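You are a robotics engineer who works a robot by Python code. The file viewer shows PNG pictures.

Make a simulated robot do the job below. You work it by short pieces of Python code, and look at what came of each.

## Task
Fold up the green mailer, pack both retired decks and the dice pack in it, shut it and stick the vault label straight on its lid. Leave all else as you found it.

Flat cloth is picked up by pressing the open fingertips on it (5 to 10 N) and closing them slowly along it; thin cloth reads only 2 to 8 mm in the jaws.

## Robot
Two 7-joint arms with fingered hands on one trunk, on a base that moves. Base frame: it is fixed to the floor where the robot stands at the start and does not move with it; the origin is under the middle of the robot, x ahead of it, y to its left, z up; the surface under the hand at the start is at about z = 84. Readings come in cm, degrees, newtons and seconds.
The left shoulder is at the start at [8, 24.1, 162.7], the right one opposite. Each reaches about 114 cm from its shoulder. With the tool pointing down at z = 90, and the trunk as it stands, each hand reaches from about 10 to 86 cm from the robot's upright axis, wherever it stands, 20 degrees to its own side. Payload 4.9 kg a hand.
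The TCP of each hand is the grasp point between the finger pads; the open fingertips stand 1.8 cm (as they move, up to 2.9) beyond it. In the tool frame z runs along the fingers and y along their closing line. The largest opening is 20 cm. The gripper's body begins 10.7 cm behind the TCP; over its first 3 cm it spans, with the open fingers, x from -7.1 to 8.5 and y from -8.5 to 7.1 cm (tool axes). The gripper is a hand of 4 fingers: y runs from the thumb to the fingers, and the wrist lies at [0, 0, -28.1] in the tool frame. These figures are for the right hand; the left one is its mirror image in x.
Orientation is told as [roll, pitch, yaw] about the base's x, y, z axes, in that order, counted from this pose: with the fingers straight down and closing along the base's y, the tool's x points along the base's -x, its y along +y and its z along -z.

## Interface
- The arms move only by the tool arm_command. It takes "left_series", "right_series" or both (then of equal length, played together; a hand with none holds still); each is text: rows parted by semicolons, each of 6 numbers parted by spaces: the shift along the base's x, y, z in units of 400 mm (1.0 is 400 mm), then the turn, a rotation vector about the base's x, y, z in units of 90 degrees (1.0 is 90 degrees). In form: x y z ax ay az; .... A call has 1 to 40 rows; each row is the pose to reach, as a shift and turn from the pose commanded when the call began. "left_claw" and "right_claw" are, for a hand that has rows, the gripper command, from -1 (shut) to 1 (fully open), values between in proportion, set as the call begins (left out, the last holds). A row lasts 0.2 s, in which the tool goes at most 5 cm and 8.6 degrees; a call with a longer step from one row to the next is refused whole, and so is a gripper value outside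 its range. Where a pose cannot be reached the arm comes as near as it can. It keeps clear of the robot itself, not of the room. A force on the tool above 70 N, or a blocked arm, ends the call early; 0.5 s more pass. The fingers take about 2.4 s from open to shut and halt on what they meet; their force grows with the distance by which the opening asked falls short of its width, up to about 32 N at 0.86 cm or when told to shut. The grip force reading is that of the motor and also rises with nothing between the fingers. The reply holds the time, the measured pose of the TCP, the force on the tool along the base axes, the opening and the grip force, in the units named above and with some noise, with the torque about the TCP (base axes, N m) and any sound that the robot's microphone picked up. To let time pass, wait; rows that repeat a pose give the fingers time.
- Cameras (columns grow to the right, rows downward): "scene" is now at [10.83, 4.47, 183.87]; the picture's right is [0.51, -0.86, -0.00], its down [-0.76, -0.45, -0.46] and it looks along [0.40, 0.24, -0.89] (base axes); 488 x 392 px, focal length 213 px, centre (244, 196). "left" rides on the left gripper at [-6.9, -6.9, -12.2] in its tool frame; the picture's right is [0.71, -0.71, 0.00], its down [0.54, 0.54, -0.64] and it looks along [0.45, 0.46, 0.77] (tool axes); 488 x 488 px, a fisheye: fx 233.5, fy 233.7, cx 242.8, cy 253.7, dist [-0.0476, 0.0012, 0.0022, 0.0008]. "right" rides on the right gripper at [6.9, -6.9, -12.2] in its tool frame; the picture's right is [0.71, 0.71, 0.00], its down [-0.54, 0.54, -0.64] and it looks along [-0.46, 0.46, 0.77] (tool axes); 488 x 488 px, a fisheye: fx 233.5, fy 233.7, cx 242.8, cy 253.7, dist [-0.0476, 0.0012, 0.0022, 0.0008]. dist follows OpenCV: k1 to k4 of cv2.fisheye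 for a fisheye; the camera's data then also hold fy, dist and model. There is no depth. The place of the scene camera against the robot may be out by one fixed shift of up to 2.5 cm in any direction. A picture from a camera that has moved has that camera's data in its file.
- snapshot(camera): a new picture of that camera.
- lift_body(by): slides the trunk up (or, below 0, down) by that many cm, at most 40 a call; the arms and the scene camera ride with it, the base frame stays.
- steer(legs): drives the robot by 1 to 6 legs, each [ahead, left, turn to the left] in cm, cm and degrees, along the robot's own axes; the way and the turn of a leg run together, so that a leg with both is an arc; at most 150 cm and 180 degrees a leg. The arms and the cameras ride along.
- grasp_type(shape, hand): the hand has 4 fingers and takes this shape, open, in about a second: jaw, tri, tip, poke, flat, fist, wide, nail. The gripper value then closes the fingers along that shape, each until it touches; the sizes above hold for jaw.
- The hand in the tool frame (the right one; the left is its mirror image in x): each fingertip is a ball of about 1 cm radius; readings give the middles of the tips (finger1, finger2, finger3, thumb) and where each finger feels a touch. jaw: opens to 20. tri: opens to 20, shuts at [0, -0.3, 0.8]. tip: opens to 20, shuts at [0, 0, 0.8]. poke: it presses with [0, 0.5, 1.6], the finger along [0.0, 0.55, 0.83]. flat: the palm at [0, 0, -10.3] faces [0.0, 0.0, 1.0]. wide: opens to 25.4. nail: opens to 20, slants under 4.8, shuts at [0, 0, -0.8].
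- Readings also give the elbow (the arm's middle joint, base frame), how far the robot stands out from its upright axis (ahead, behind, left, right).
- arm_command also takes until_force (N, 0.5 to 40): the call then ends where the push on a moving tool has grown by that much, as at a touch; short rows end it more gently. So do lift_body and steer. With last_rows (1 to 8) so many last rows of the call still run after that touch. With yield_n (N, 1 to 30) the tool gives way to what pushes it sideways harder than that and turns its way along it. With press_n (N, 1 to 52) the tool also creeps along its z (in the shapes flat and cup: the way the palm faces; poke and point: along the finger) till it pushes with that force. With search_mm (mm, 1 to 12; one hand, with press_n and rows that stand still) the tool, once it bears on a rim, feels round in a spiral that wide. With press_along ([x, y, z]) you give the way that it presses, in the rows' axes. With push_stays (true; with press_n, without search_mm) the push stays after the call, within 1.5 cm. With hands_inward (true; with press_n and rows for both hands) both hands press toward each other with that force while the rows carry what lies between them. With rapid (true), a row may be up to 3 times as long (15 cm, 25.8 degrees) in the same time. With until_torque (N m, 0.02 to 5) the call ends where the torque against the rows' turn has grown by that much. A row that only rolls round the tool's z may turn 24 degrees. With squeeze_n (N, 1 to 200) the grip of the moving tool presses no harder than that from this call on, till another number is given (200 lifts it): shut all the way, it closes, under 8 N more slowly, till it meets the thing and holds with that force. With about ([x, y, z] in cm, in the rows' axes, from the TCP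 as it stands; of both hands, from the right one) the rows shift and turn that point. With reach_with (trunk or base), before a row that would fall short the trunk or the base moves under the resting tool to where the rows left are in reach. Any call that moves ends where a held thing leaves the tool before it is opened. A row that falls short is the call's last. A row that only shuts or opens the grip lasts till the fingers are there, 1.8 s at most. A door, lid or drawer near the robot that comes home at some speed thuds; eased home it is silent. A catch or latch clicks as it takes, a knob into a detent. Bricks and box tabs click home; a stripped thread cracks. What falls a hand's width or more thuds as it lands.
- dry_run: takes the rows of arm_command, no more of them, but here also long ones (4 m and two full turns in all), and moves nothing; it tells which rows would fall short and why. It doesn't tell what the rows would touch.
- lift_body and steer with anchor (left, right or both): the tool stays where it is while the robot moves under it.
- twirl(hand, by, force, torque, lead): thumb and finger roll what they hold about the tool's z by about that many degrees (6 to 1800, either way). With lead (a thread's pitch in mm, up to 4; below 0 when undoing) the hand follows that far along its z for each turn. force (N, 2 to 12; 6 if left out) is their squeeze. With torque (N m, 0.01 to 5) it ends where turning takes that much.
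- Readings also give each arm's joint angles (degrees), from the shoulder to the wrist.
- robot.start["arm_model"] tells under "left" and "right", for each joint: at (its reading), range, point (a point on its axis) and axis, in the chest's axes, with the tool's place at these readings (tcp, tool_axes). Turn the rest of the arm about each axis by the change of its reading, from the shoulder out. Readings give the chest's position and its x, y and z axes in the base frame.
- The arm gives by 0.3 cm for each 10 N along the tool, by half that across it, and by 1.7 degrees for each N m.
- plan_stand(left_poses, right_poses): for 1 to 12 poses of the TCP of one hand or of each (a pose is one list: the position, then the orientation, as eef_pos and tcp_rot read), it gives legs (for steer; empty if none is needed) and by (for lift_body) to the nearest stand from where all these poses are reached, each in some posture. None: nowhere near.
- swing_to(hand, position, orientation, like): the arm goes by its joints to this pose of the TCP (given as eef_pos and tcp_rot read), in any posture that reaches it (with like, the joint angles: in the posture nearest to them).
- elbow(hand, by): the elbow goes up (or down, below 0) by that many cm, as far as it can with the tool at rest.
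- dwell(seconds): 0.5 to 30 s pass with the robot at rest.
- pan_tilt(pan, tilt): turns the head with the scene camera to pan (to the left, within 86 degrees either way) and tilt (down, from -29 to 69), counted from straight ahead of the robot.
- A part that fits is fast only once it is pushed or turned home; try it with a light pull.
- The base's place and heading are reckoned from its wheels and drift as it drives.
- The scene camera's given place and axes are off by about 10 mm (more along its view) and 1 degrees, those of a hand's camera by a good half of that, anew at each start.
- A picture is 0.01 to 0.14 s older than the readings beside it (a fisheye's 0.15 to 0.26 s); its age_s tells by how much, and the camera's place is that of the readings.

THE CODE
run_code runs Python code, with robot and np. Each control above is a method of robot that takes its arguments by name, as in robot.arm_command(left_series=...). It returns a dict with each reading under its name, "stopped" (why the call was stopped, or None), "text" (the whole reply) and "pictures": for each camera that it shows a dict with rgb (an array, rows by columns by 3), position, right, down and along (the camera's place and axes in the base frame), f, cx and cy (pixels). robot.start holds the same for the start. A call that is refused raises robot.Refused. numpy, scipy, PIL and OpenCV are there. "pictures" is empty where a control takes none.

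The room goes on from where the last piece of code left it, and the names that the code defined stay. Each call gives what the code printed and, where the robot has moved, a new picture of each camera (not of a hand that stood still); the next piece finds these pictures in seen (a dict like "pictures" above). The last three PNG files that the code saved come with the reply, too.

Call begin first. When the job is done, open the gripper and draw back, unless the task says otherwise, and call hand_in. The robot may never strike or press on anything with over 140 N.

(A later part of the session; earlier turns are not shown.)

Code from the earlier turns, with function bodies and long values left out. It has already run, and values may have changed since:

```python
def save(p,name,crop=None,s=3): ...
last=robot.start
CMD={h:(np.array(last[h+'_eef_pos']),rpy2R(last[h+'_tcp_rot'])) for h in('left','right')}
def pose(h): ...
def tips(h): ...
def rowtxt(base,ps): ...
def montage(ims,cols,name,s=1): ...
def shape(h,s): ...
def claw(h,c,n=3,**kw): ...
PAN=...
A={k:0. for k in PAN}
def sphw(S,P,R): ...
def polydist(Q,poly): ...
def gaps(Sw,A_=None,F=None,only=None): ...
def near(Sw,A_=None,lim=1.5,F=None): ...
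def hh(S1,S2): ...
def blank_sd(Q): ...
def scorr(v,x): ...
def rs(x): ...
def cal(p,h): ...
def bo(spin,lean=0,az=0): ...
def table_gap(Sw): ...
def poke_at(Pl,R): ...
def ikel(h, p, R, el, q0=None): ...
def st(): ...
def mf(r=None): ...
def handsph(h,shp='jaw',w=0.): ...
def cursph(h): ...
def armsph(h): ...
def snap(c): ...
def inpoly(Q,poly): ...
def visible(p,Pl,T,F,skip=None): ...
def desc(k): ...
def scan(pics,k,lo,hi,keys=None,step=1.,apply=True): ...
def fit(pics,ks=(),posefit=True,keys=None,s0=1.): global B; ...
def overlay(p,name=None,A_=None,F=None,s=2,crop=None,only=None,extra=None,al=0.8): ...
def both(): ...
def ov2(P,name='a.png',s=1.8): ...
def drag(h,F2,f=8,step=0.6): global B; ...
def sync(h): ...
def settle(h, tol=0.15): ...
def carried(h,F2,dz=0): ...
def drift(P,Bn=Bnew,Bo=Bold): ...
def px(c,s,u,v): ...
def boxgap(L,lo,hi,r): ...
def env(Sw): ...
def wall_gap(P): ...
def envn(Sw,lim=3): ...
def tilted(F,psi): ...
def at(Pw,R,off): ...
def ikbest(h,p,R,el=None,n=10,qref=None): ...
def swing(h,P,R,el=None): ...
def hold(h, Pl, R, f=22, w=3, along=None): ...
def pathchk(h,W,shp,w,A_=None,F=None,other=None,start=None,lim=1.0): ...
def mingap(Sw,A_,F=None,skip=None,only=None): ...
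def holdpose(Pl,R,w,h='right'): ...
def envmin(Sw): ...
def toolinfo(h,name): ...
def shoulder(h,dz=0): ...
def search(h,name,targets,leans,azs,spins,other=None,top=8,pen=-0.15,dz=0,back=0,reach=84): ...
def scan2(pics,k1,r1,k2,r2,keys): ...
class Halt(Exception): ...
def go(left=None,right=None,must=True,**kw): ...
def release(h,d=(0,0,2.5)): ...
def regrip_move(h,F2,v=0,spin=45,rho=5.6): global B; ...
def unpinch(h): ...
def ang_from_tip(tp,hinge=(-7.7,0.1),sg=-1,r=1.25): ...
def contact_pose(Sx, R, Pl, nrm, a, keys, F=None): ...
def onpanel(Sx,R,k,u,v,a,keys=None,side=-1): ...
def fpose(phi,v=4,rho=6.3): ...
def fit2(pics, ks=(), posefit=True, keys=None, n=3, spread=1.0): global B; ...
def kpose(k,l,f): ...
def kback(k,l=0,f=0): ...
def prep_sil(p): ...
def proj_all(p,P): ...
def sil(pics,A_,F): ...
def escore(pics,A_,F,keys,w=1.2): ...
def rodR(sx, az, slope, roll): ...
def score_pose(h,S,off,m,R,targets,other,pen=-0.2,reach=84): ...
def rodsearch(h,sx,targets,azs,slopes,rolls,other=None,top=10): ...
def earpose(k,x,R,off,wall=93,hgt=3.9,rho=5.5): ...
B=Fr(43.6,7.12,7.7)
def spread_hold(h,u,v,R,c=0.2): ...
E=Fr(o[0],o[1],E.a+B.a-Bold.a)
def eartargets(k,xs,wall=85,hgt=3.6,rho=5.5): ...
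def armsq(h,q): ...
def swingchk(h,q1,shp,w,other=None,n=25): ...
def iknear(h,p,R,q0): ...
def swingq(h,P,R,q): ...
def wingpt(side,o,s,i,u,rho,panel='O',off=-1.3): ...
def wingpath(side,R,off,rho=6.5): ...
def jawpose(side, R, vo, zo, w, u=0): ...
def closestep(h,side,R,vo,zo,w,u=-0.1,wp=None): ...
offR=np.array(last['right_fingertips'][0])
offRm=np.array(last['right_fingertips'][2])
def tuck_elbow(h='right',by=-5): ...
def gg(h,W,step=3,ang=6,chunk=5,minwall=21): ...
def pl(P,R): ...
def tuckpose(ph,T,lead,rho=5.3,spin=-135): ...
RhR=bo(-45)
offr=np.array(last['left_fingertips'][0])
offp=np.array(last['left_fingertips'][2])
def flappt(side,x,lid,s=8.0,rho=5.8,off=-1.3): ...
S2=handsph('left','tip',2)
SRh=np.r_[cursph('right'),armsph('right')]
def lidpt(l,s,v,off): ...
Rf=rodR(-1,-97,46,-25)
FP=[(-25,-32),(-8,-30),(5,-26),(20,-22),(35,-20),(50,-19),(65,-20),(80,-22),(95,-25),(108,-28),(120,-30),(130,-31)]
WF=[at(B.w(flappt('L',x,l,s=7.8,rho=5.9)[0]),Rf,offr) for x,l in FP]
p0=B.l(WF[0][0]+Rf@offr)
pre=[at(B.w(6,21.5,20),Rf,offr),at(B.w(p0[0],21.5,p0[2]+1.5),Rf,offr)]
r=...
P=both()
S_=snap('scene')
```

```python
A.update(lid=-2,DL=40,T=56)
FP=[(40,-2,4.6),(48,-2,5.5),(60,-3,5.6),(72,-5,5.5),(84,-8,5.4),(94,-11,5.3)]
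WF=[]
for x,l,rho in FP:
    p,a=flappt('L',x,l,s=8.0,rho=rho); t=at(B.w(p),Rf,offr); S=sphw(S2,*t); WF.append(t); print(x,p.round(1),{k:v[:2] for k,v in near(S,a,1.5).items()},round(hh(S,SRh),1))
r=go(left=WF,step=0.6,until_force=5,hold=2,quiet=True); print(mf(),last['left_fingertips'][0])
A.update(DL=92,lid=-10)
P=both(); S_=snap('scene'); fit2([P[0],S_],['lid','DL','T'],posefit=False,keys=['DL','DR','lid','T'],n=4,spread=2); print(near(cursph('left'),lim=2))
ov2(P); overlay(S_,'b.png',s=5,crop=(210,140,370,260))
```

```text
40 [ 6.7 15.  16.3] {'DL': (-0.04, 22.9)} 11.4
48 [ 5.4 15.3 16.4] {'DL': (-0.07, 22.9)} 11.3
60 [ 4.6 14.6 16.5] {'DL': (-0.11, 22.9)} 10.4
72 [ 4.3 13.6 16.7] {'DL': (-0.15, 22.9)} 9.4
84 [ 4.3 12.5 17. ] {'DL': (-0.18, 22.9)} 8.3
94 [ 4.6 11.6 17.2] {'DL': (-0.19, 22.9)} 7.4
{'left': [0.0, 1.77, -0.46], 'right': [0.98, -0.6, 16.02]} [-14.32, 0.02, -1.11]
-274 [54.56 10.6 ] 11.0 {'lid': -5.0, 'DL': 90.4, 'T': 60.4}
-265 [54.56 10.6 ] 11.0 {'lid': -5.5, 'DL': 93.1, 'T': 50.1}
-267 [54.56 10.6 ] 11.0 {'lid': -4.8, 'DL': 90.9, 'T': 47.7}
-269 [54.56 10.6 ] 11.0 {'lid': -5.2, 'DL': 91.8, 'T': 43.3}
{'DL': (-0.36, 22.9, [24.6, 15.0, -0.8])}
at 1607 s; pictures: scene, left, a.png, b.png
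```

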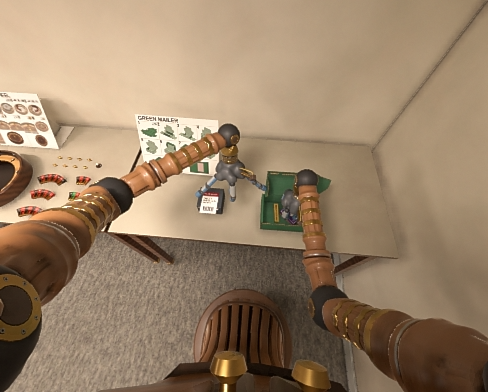

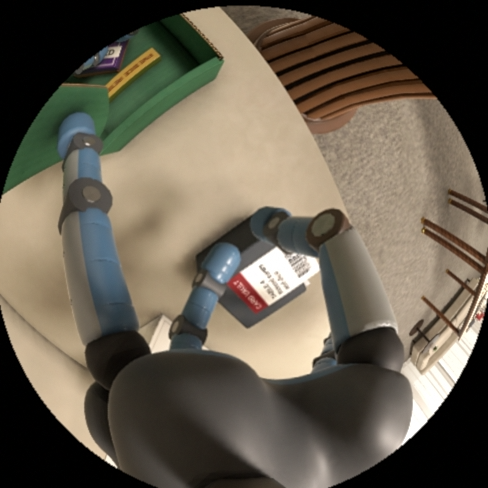

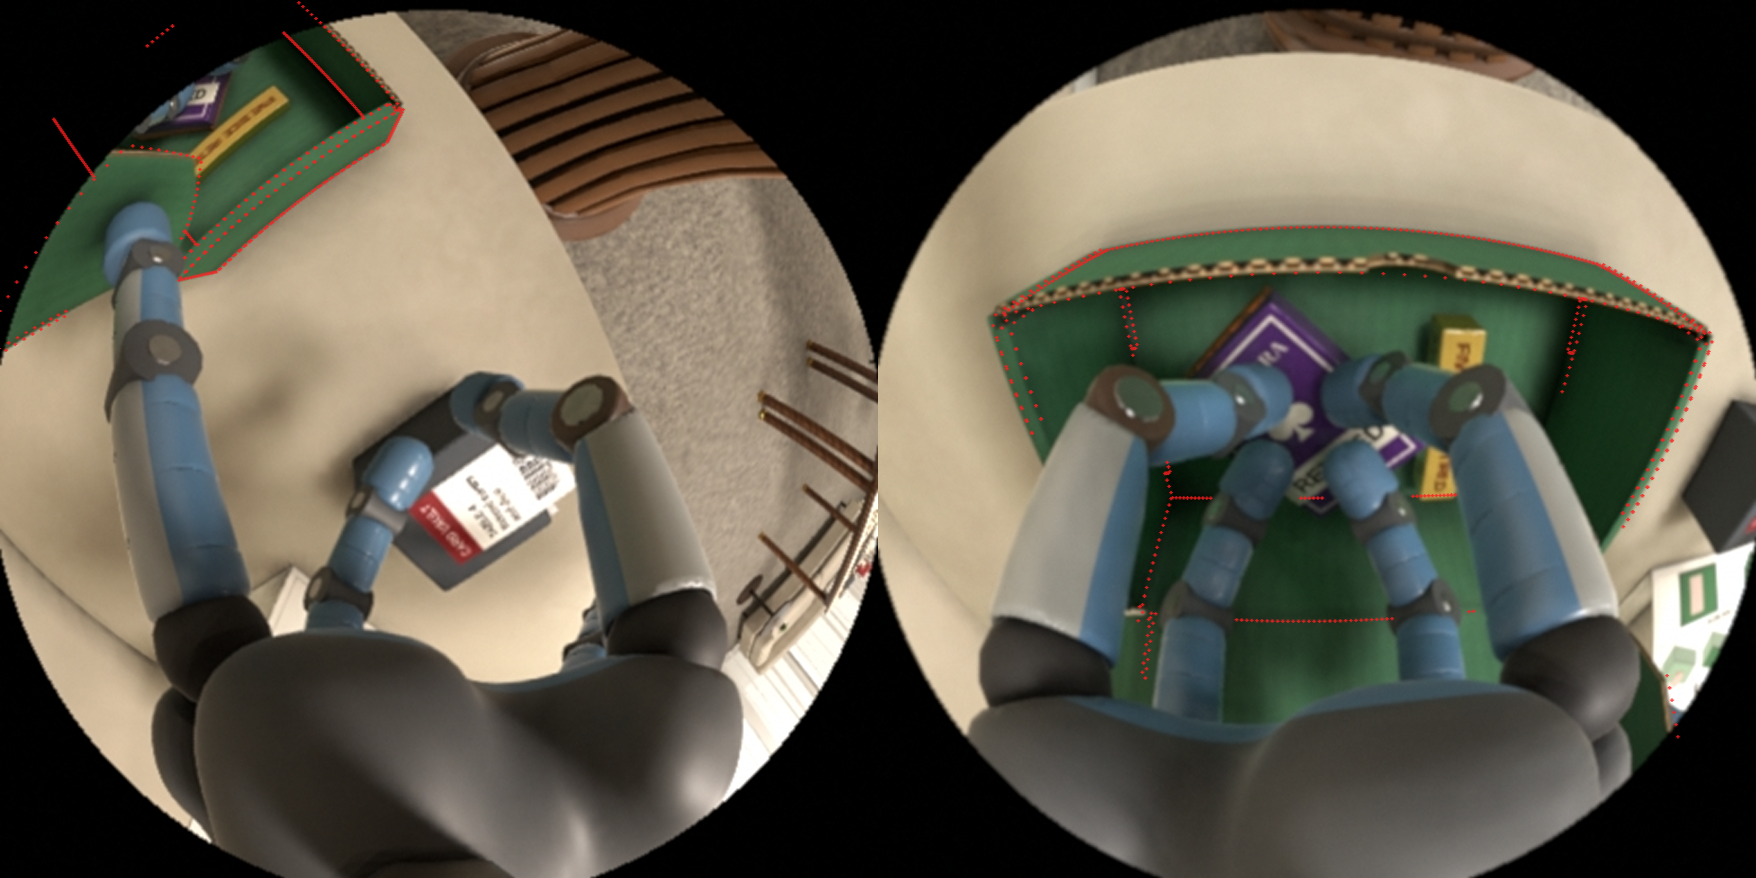

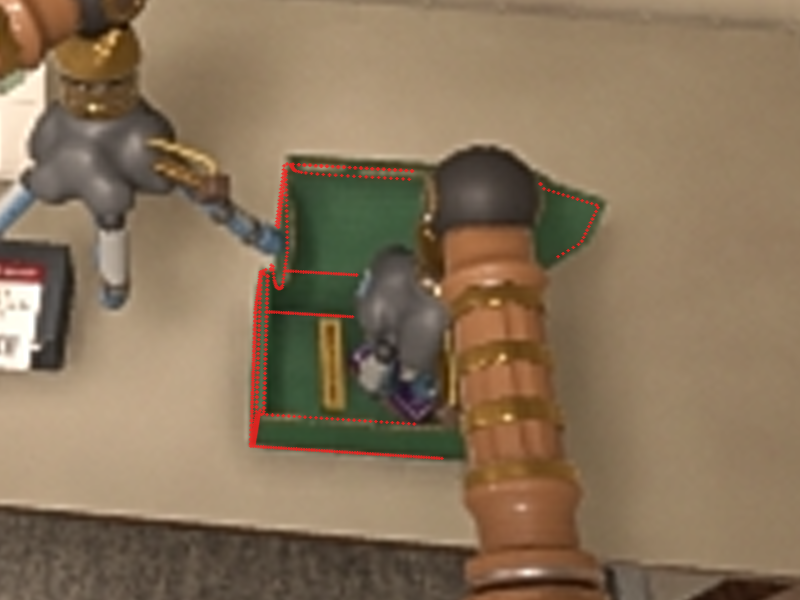

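```python
A.update(T=60)
FP=[(104,-9,5.3),(114,-11,5.3),(123,-13,5.3),(130,-14,5.3)]
WF=[]
for x,l,rho in FP:
    p,a=flappt('L',x,l,s=8.0,rho=rho); t=at(B.w(p),Rf,offr); S=sphw(S2,*t); WF.append(t); print(x,p.round(1),{k:v[:2] for k,v in near(S,a,1.5).items()},round(hh(S,SRh),1))
r=go(left=WF,step=0.5,until_force=5,hold=2,quiet=True); print(mf(),last['left_fingertips'][0])
A.update(DL=130,lid=-12)
P=both(); S_=snap('scene'); fit2([P[0],S_],['lid','DL'],posefit=False,keys=['DL','DR','lid'],n=3,spread=2); I0=overlay(P[0],s=1.8)
l=A['lid']
go(left=[at(B.w(flappt('L',x,l,s=8.0,rho=5.3)[0]),Rf,offr) for x in (118,105,92,75)],step=1,hold=2,quiet=True)
A['DL']=95
P=both(); S_=snap('scene'); fit2([P[0],S_],['lid','DL'],posefit=False,keys=['DL','DR','lid'],n=3,spread=2)
montage([I0,overlay(P[0],s=1.8)],2,'a.png'); overlay(S_,'b.png',s=5,crop=(210,140,370,260))
```

```text
104 [ 4.2 10.6 17.1] {'DL': (-0.2, 22.9)} 6.5
114 [ 4.6  9.7 17.2] {'DL': (-0.19, 22.9)} 5.6
123 [ 5.2  8.9 17.3] {'DL': (-0.18, 22.9)} 5.0
130 [ 5.6  8.2 17.2] {'DL': (-0.17, 22.9)} 4.5
{'left': [-1.24, 1.82, -0.13], 'right': [0.49, 0.25, 15.99]} [-15.3, -0.01, -1.95]
-334 [54.56 10.6 ] 11.0 {'lid': -16.9, 'DL': 123.3}
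-334 [54.56 10.6 ] 11.0 {'lid': -16.8, 'DL': 123.2}
-334 [54.56 10.6 ] 11.0 {'lid': -16.9, 'DL': 125.9}
-210 [54.56 10.6 ] 11.0 {'lid': -12.3, 'DL': 89.9}
-209 [54.56 10.6 ] 11.0 {'lid': -11.8, 'DL': 91.5}
-207 [54.56 10.6 ] 11.0 {'lid': -11.8, 'DL': 91.6}
at 1612 s; pictures: scene, left, a.png, b.png
```

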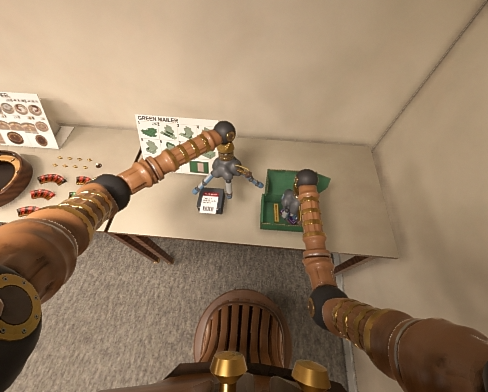

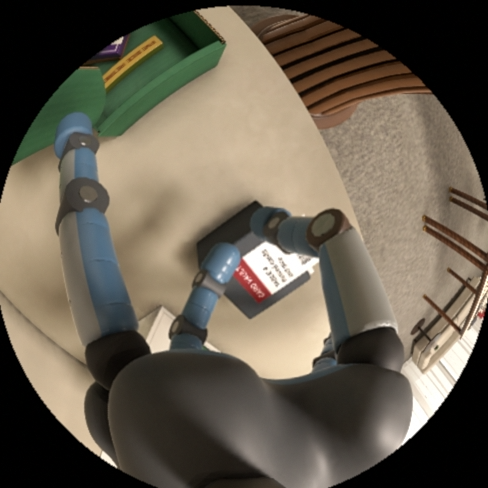

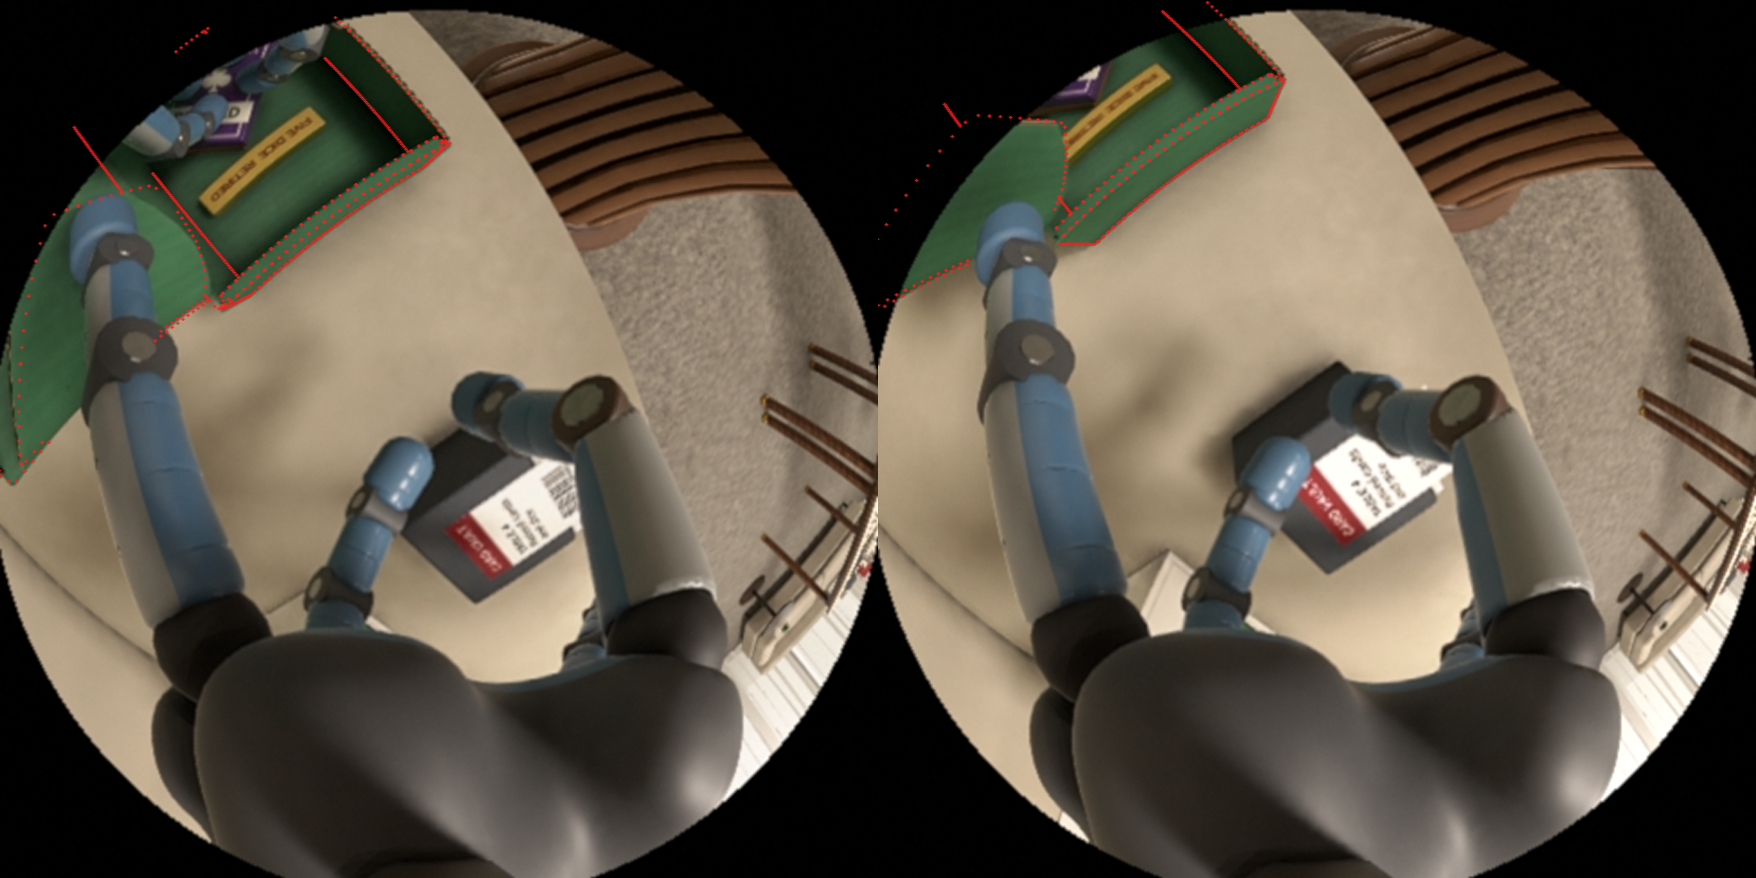

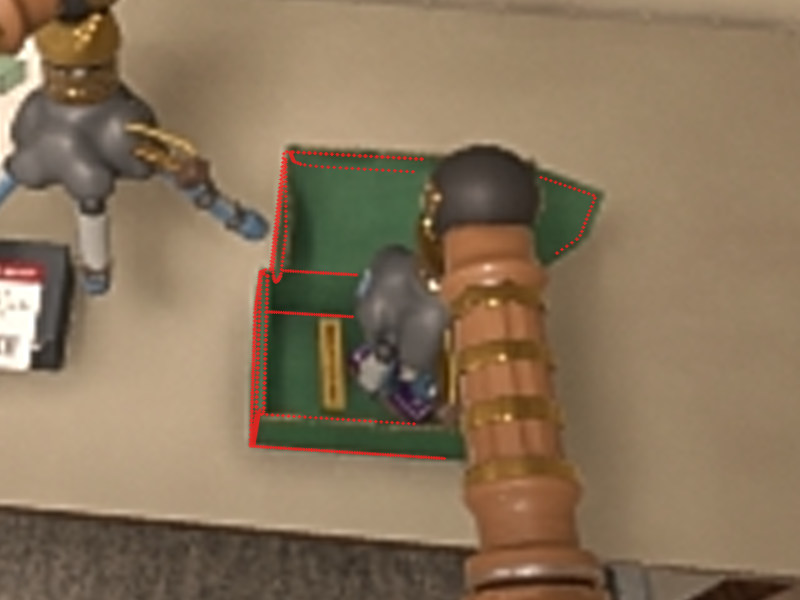

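```python
A.update(DL=94,lid=-12,T=58)
W=[(CMD['left'][0]+B.R@np.array([-6,2,4.]),None),(B.w(-9,26,22),bo(-135))]
pathchk('left',W,'tip',2,other=SRh,lim=4)
go(left=W,step=2.5,quiet=True)
shape('left','jaw'); claw('left',-0.85,n=14,squeeze_n=200)
release('right',(0,0,1.0))
W=[(B.w(-1.5,-2.9,9.5),RhR),(B.w(-3.0,-2.9,12.5),RhR),(B.w(-6,-10,15),RhR),(B.w(-7,-24,18),RhR)]
pathchk('right',W,'jaw',2.5,lim=2.5)
go(right=W[:2],step=1,quiet=True); gg('right',W[2:]); st()
go(left=(B.w(-6,4,17),bo(-135)),step=2.5,hold=2,quiet=True)
P=both(); fit2(P,['K','lid','T','DL'],posefit=True,n=4,spread=1); ov2(P)
```

```text
{'DL': (1.72, 22.9, 0)}
{'F': (2.4, 31.4, 0)}
left B [-8.96 25.8  21.97] q [50.1, 56.1, -111.1, 117.2, 50.8, -89.5, 30.7] elbow [19.94, 70.35, 137.41] wall 118.4
right B [ -6.81 -24.14  18.06] q [-11.1, 3.8, 31.5, 108.1, -1.8, -111.0, -67.7] elbow [12.88, -6.48, 119.15] wall 44.0
391 [54.55 10.64] 10.7 {'K': 88.7, 'lid': -16.3, 'T': 58.9, 'DL': 93.3}
375 [54.6  10.57] 10.4 {'K': 88.0, 'lid': -13.6, 'T': 56.9, 'DL': 96.6}
383 [54.54 10.64] 10.7 {'K': 88.0, 'lid': -15.1, 'T': 58.3, 'DL': 94.5}
371 [54.53 10.58] 10.8 {'K': 86.8, 'lid': -13.1, 'T': 58.3, 'DL': 86.6}
at 1634 s; pictures: scene, right, left, a.png
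```

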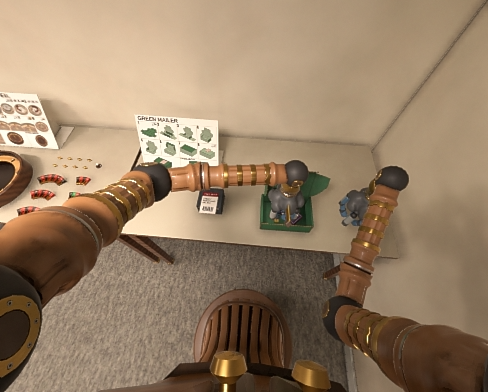

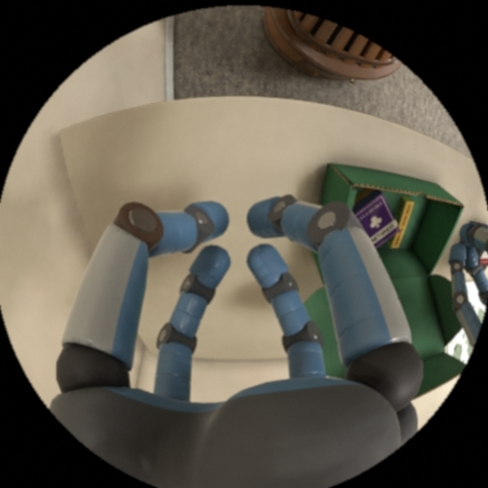

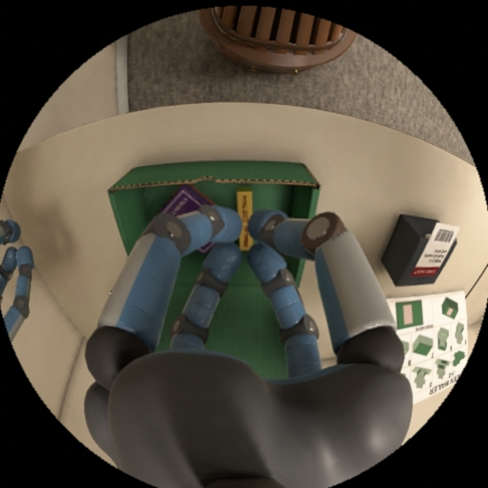

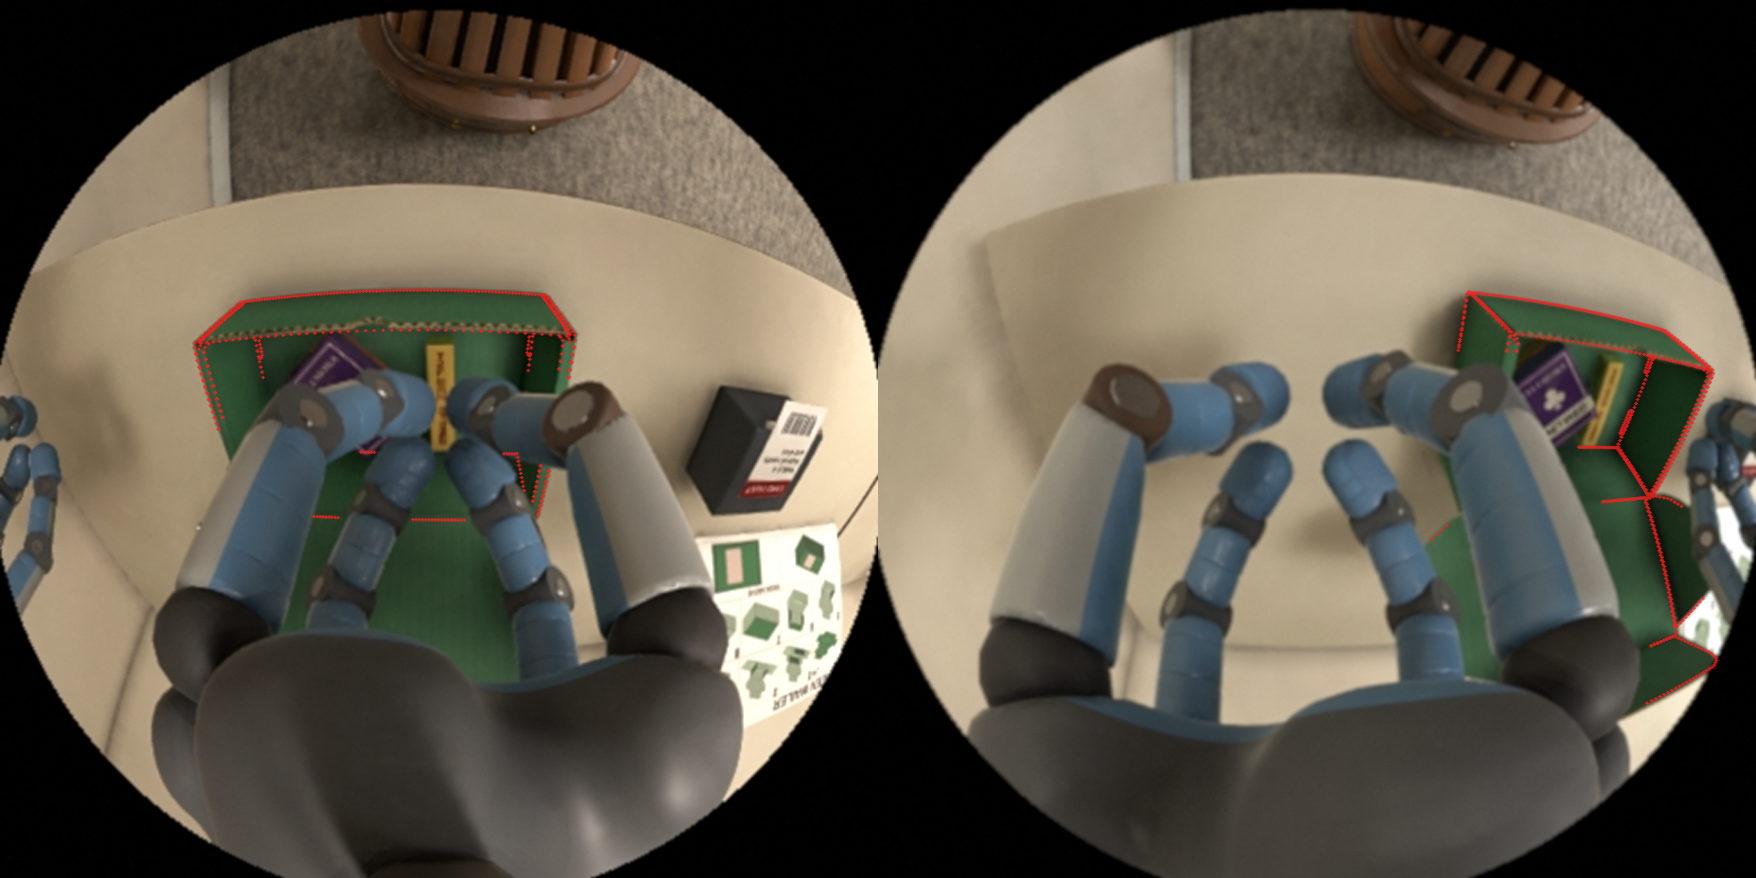

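```python
import inspect
print(A); print(B.__dict__)
st()
```

```text
{'base': 0.0, 'F': np.float64(89.71949725529359), 'K': np.float64(88.7), 'FL': 90, 'FR': 90, 'KL': 90, 'KR': 90, 'OL': 90, 'OR': 90, 'SL': 90, 'SR': 90, 'IL': 90, 'IR': 90, 'lid': np.float64(-16.3), 'DL': np.float64(93.3), 'DR': np.float64(-1.1182138269043103), 'T': np.float64(58.9)}
{'o': array([54.55, 10.64,  0.  ]), 'a': np.float64(10.68016389723303), 'R': array([[ 0.98, -0.19,  0.  ],
       [ 0.19,  0.98,  0.  ],
       [ 0.  ,  0.  ,  1.  ]])}
left B [-6.15  3.96 17.16] q [15.1, 49.7, -95.4, 91.7, 49.4, -86.8, 36.5] elbow [30.56, 51.14, 134.49] wall 97.6
right B [ -6.72 -24.24  18.07] q [-11.1, 3.8, 31.5, 108.2, -1.9, -111.0, -67.7] elbow [12.75, -6.66, 119.21] wall 43.8
at 1634 s; pictures: none, as the robot has not moved
```

```python
P=both(); ov2(P,'a.png',1.6)
save(snap('scene'),'s.png',None,2)
```

```text
at 1634 s; pictures: a.png, s.png
```

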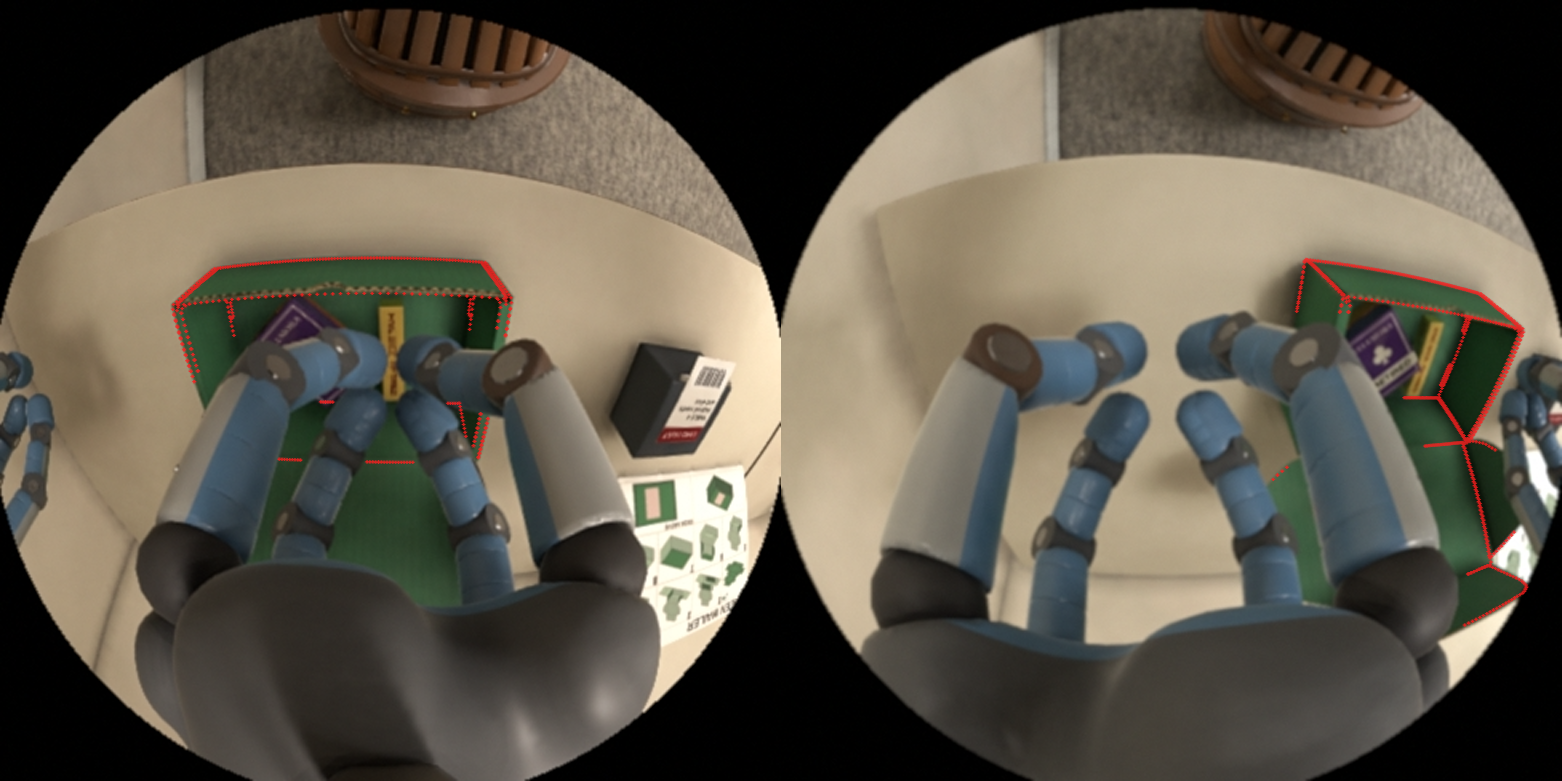

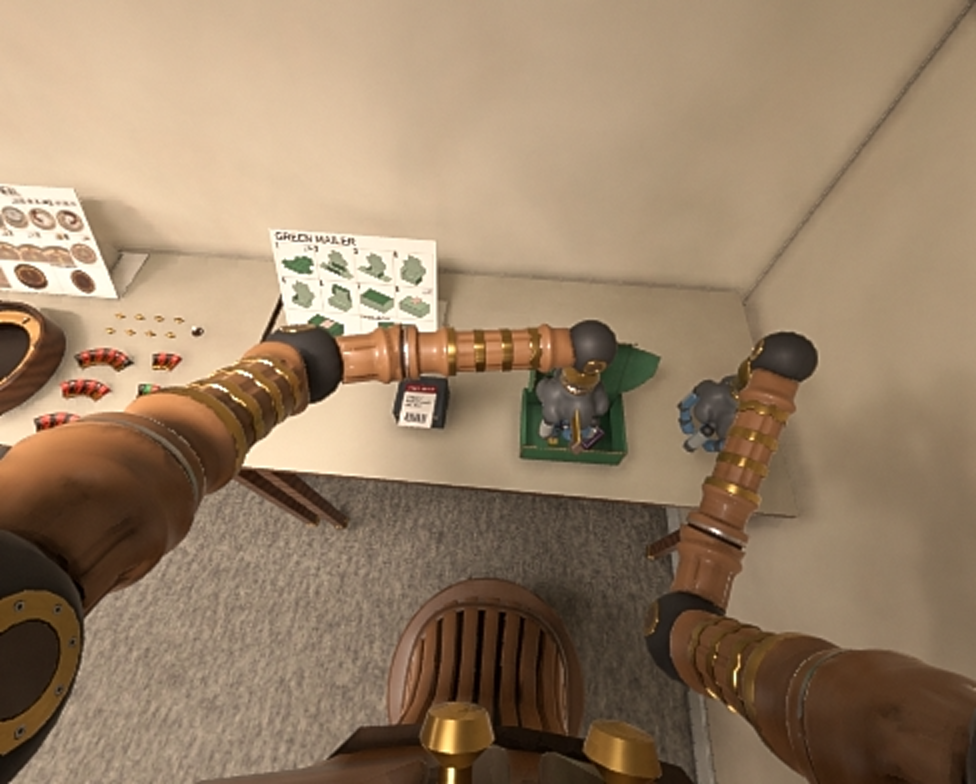

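```python
save(P[0],'z.png',(100,140,340,300),5)
Rh=bo(-135,12,-90)
Wh=[(B.w(-4.5,-0.5,14),Rh),(B.w(-3,-1.5,12.5),Rh),(B.w(-1.5,-1.5,9.5),Rh),(B.w(-0.5,-1.5,6.5),Rh),(B.w(-0.5,-1.5,5.7),Rh)]
pathchk('left',Wh,'jaw',1.5,lim=3)
Sh=sphw(handsph('left','jaw',1.5),*Wh[-1])
for lid in(-15,-10,-5,0,3):
    g=gaps(Sh,dict(A,lid=lid)); print(lid,{k:v[:2] for k,v in g.items() if v[0]<3})
print(offR,offRm,offr,offp)
```

```text
{'F': (1.85, 30.9, 4), 'K': (2.95, 0.9, 4), 'lid': (2.95, 0.9, 4)}
-15 {'F': (1.85, 30.9), 'K': (2.95, 0.9), 'lid': (2.95, 0.9)}
-10 {'F': (1.85, 30.9), 'K': (2.95, 0.9), 'lid': (2.95, 0.9), 'T': (2.21, 51.0)}
-5 {'F': (1.85, 30.9), 'K': (2.95, 0.9), 'lid': (2.92, 0.9), 'T': (0.51, 51.0)}
0 {'F': (1.85, 30.9), 'K': (2.95, 0.9), 'lid': (2.78, 50.0), 'T': (-1.05, 51.0)}
3 {'F': (1.85, 30.9), 'K': (2.95, 0.9), 'lid': (2.22, 50.0), 'T': (-1.74, 51.0)}
[14.63 -0.05 -1.31] [-14.6    0.03  -1.35] [-14.3    0.    -0.94] [14.66  0.04 -1.35]
at 1634 s; pictures: z.png
```

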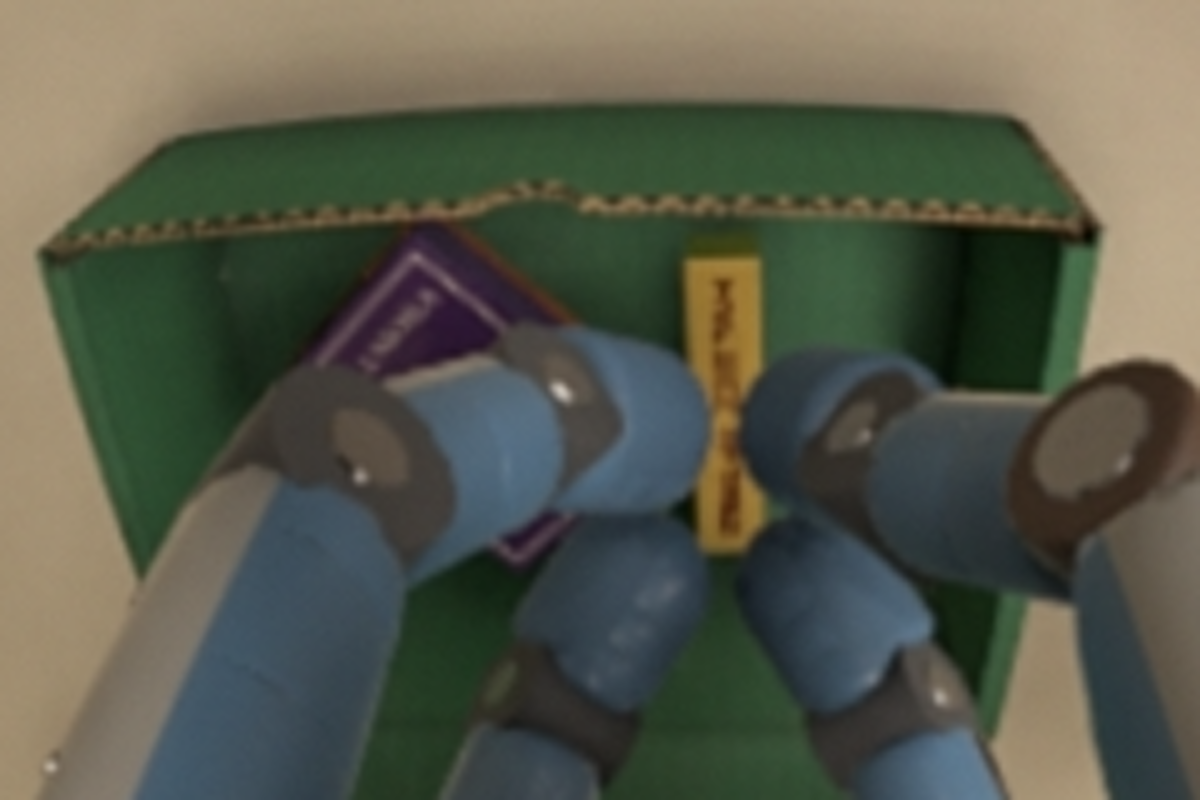

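```python
Rf=rodR(1,97,46,25)
off=np.array([14.63,-0.05,-1.31])
Wf=[]
def fp(x,lid,rho=5.6,s=8.0,o=-1.3): 
    return at(B.w(flappt('R',x,lid,s,rho,o)[0]),Rf,off)
for x,lid in [(-15,-15),(0,-15),(10,-12),(25,-7),(40,-4),(60,-6),(94,-11),(115,-13),(130,-14)]:
    Pl,a=flappt('R',x,lid,8,5.6); t=at(B.w(Pl),Rf,off); Sw=sphw(handsph('right','tip',2),*t)
    g=gaps(Sw,a); e=env(Sw)
    print(x,lid,Pl.round(1),'tcp',B.l(t[0]).round(1),{k:v[:2] for k,v in g.items() if v[0]<2},{k:v for k,v in e.items() if v[0]<8},'hh',round(hh(Sw,Sh),1))
    q,err,pts=iknear('right',*t,last['right_joint angles']); print('   ',q.round(0),err,round(wall_gap(pts[3]),1), 'wrist',E.l(t[0]-t[1][:,2]*28.1).round(1))
```

```text
-15 -15 [ 12.7 -15.7  15.1] tcp [  9.6 -30.   14.3] {'DR': (-0.66, 1.9)} {} hh 12.4
    [   4.   41.   29.   48.  -25. -102.  -16.] 0.03 39.8 wrist [ 34.  -23.4  41.1]
0 -15 [ 11.4 -16.2  15.5] tcp [  8.2 -30.6  14.7] {'DR': (-0.14, 2.5)} {'rwall': (7.6, 22.9)} hh 12.2
    [   4.   39.   30.   53.  -25. -104.  -18.] 0.03 40.2 wrist [ 32.7 -23.9  41.5]
10 -12 [ 10.  -16.4  15.9] tcp [  6.9 -30.7  15.1] {'DR': (0.04, 2.9)} {'rwall': (7.4, 22.9)} hh 11.7
    [   2.   37.   31.   57.  -25. -106.  -19.] 0.02 40.9 wrist [ 31.3 -24.1  41.9]
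25 -7 [  7.9 -16.3  16.3] tcp [  4.7 -30.6  15.4] {'DR': (0.07, 2.9)} {'rwall': (7.5, 22.9)} hh 10.9
    [   0.   34.   32.   63.  -25. -108.  -21.] 0.02 41.8 wrist [ 29.2 -24.   42.3]
40 -4 [  6.  -15.8  16.4] tcp [  2.9 -30.1  15.5] {'DR': (0.1, 2.9)} {} hh 10.0
    [  -1.   31.   34.   68.  -24. -110.  -21.] 0.01 42.7 wrist [ 27.3 -23.5  42.4]
60 -6 [  4.7 -14.6  16.7] tcp [  1.6 -28.9  15.8] {'DR': (0.12, 2.9)} {} hh 8.7
    [  -4.   29.   35.   73.  -24. -112.  -21.] 0.01 43.6 wrist [ 26.  -22.3  42.7]
94 -11 [  4.  -11.6  17.2] tcp [  0.9 -25.9  16.4] {'DR': (0.13, 2.9)} {} hh 5.9
    [  -9.   27.   38.   77.  -24. -114.  -20.] 0.01 45.7 wrist [ 25.3 -19.3  43.2]
115 -13 [ 4.4 -9.5 17.3] tcp [  1.3 -23.8  16.5] {'DR': (0.11, 2.9)} {} hh 3.9
    [ -14.   28.   42.   77.  -25. -114.  -19.] 0.01 47.3 wrist [ 25.6 -17.2  43.3]
130 -14 [ 5.1 -8.  17.3] tcp [  1.9 -22.4  16.4] {'DR': (0.09, 2.9)} {} hh 2.7
    [ -14.   28.   41.   77.  -25. -114.  -17.] 0.01 47.6 wrist [ 26.3 -15.8  43.3]
at 1634 s; pictures: none, as the robot has not moved
```

```python
for az,sl,ro in [(97,46,25),(97,46,33),(90,46,30),(90,46,38),(97,40,30),(97,52,30),(104,46,33)]:
    R=rodR(1,az,sl,ro); out=[]; mg=9; mh=9; mw=99
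    for x,lid in [(0,-15),(25,-7),(60,-6),(94,-11),(130,-14)]:
        Pl,a=flappt('R',x,lid,8,5.6); t=at(B.w(Pl),R,off); S_=handsph('right','tip',2); Sw=sphw(S_,*t)
        m=S_[:,4]<3
        mg=min(mg,mingap(Sw[~m],a).min()); mh=min(mh,hh(Sw,Sh)); mw=min(mw,env(Sw)['rwall'][0])
        q,err,pts=iknear('right',*t,last['right_joint angles']); out.append((int(q[3]),int(q[5])))
    print(az,sl,ro,R[:,2].round(2),'pan',round(mg,1),'hh',round(mh,1),'wall',mw,out)
```

```text
97 46 25 [-0.29 -0.02 -0.96] pan 6.0 hh 2.7 wall 7.5 [(52, -103), (63, -108), (72, -112), (76, -113), (76, -113)]
97 46 33 [-0.38 -0.02 -0.92] pan 6.0 hh 2.6 wall 8.2 [(48, -107), (60, -111), (69, -113), (74, -113), (74, -113)]
90 46 30 [-0.35  0.02 -0.94] pan 6.4 hh 2.6 wall 9.0 [(55, -108), (65, -112), (74, -113), (78, -113), (78, -113)]
90 46 38 [-0.43  0.04 -0.9 ] pan 5.9 hh 2.6 wall 10.1 [(51, -111), (62, -113), (71, -113), (76, -113), (76, -113)]
97 40 30 [-0.38  0.07 -0.92] pan 6.8 hh 2.6 wall 7.9 [(41, -104), (55, -109), (65, -113), (70, -113), (70, -113)]
97 52 30 [-0.32 -0.12 -0.94] pan 5.2 hh 2.7 wall 8.2 [(56, -106), (66, -110), (75, -113), (79, -113), (78, -113)]
104 46 33 [-0.38 -0.06 -0.92] pan 5.6 hh 2.7 wall 7.4 [(42, -104), (56, -109), (66, -113), (70, -113), (70, -113)]
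at 1634 s; pictures: none, as the robot has not moved
```

```python
for az,sl,ro in [(97,46,15),(97,46,5),(90,46,10),(90,46,0),(97,40,10),(90,40,5)]:
    R=rodR(1,az,sl,ro); out=[]; mg=9; mh=9; mw=99
    for x,lid in [(0,-15),(25,-7),(60,-6),(94,-11),(130,-14)]:
        Pl,a=flappt('R',x,lid,8,5.6); t=at(B.w(Pl),R,off); S_=handsph('right','tip',2); Sw=sphw(S_,*t)
        m=S_[:,4]<3
        mg=min(mg,mingap(Sw[~m],a).min()); mh=min(mh,hh(Sw,Sh)); mw=min(mw,env(Sw)['rwall'][0])
        q,err,pts=iknear('right',*t,last['right_joint angles']); out.append((int(q[3]),int(q[5]),round(mingap(Sw[m],a).min(),1)))
    print(az,sl,ro,R[:,2].round(2),'pan',round(mg,1),'hh',round(mh,1),'wall',mw,out)
```

```text
97 46 15 [-0.18 -0.02 -0.98] pan 6.0 hh 2.7 wall 7.1 [(56, -99, np.float64(-0.1)), (67, -103, np.float64(0.1)), (75, -107, np.float64(0.1)), (79, -109, np.float64(0.1)), (79, -109, np.float64(0.1))]
97 46 5 [-0.06  0.   -1.  ] pan 6.0 hh 2.7 wall 7.1 [(60, -94, np.float64(-0.1)), (70, -99, np.float64(0.1)), (78, -102, np.float64(0.1)), (82, -104, np.float64(0.1)), (82, -104, np.float64(0.1))]
90 46 10 [-0.12  0.01 -0.99] pan 6.4 hh 2.7 wall 7.2 [(63, -98, np.float64(-0.3)), (72, -103, np.float64(0.1)), (80, -106, np.float64(0.1)), (84, -108, np.float64(0.1)), (84, -108, np.float64(0.1))]
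90 46 0 [-0.    0.02 -1.  ] pan 6.4 hh 2.7 wall 7.0 [(66, -94, np.float64(-0.3)), (75, -98, np.float64(0.1)), (82, -101, np.float64(0.1)), (86, -103, np.float64(0.1)), (86, -103, np.float64(0.1))]
97 40 10 [-0.15  0.09 -0.98] pan 6.9 hh 2.6 wall 7.2 [(52, -96, np.float64(-0.1)), (63, -101, np.float64(0.1)), (72, -105, np.float64(0.1)), (76, -107, np.float64(0.1)), (76, -107, np.float64(0.1))]
90 40 5 [-0.08  0.11 -0.99] pan 7.3 hh 2.6 wall 7.3 [(60, -96, np.float64(-0.2)), (69, -100, np.float64(0.1)), (77, -104, np.float64(0.1)), (81, -105, np.float64(0.1)), (82, -105, np.float64(0.1))]
at 1634 s; pictures: none, as the robot has not moved
```

```python
Rf=rodR(1,97,46,10)
go(right=(B.w(-1,-30,19),Rf),quiet=True,step=3,ang=6); st()
go(left=Wh[:4],step=2,ang=5,quiet=True); settle('left')
go(left=(None,None),hold=10,press_n=15,press_along=[0,0,-1],push_stays=True,quiet=True); print(mf(),B.l(tips('left')).round(1).tolist())
shape('right','tip'); claw('right',-0.8,16)
print(last['right_fingertips'] if 'right_fingertips' in last else [k for k in last if 'tip' in k])
p,R=pose('right'); print((tips('right')-p)@R)
st()
```

```text
left B [-6.11  3.92 17.18] q [15.1, 49.7, -95.4, 91.8, 49.4, -86.9, 36.6] elbow [30.61, 50.92, 134.3] wall 97.4
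right B [ -0.94 -30.14  19.03] q [-8.0, 20.2, 38.5, 91.8, -16.2, -113.3, -34.8] elbow [24.29, -3.52, 122.54] wall 44.9
{'left': [-0.99, 0.9, 13.08], 'right': [-0.07, -0.15, -0.07]} [[-1.6, -2.9, 5.4], [0.8, -3.0, 5.4], [0.8, -0.7, 4.8], [-1.5, -0.7, 5.0]]
[[14.4, -0.02, -1.22], [0.0, 1.88, 0.77], [-14.52, 0.05, -1.32], [-0.01, -2.01, 0.82]]
[[ 14.4   -0.02  -1.22]
 [ -0.     1.88   0.77]
 [-14.52   0.05  -1.32]
 [ -0.01  -2.01   0.82]]
left B [-0.38 -1.44  5.81] q [7.0, 44.5, -89.7, 67.2, 51.7, -63.3, 21.2] elbow [29.22, 45.63, 131.68] wall 92.4
right B [ -0.98 -30.    18.98] q [-8.0, 20.3, 38.4, 91.7, -16.2, -113.3, -34.8] elbow [24.29, -3.52, 122.54] wall 44.9
at 1650 s; pictures: scene, right, left
```

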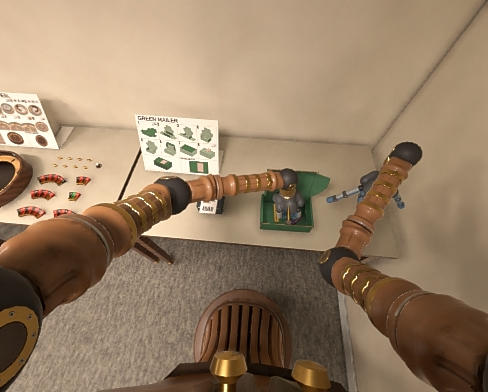

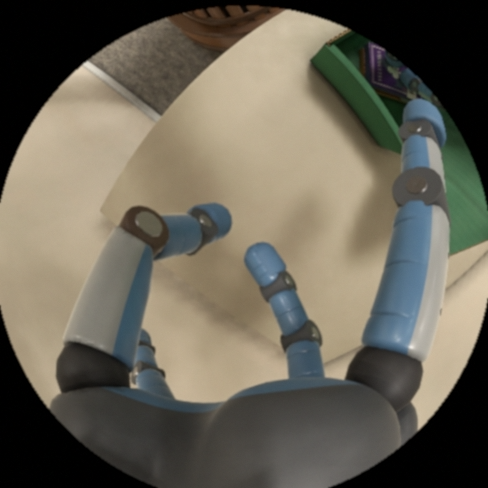

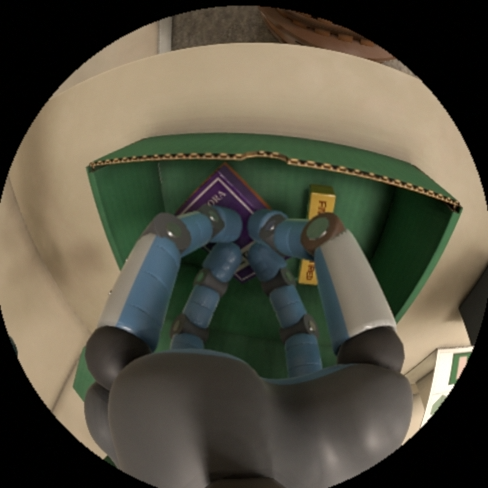

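```python
off=np.array([14.55,-0.03,-1.28])
def rp(u,v,z): return at(B.w(u,v,z),Rf,off)
Wr=[rp(7,-18,22),rp(11,-18.5,24.5),rp(15.5,-18,23.5),rp(14.5,-16.5,17),rp(13.5,-16.2,15.3)]
pathchk('right',Wr,'tip',2,other=cursph('left'),lim=6)
for t in Wr:
    q,err,pts=iknear('right',*t,last['right_joint angles']); print('   ',q.round(0),err,round(wall_gap(pts[3]),1))
print(PAN['DR'][3])
```

```text
{'lid': (5.0, 2.9, 4), 'DR': (1.47, 1.4, 4), 'rwall': (4.9, 22.9, 1)}
    [  -2.   32.   35.   76.  -22. -108.  -35.] 0.01 42.7
    [   1.   38.   33.   69.  -24. -108.  -34.] 0.01 41.6
    [   3.   44.   32.   56.  -25. -102.  -31.] 0.01 40.2
    [  3.  42.  33.  51. -24. -95. -29.] 0.02 40.6
    [  2.  40.  33.  52. -24. -94. -29.] 0.02 40.9
[(16.1, -10.65), (16.5, -12.4), (17.9, -14.4), (20, -16.3), (22.4, -18), (27.6, -18), (30.1, -10.85), (30.1, -10.65)]
at 1650 s; pictures: none, as the robot has not moved
```

```python
Wr=[rp(7,-18,22.5),rp(11,-18.5,25.2),rp(15.8,-18,24),rp(15,-16.5,17),rp(13.5,-16.2,15.3)]
gg('right',Wr,step=2.5); settle('right'); print(mf(),B.l(tips('right'))[0]); st()
P=both(); ov2(P,'a.png',1.6)
```

```text
{'left': [-0.71, 1.07, 15.84], 'right': [-0.28, 0.31, -0.14]} [ 13.56 -16.33  15.19]
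left B [-0.39 -1.49  5.84] q [7.2, 44.5, -89.8, 67.5, 51.6, -63.4, 21.3] elbow [29.11, 45.83, 131.46] wall 92.6
right B [ 13.31 -30.83  13.91] q [1.5, 39.3, 33.6, 54.3, -23.6, -94.9, -29.3] elbow [36.68, -4.91, 131.0] wall 41.3
at 1655 s; pictures: scene, right, a.png
```

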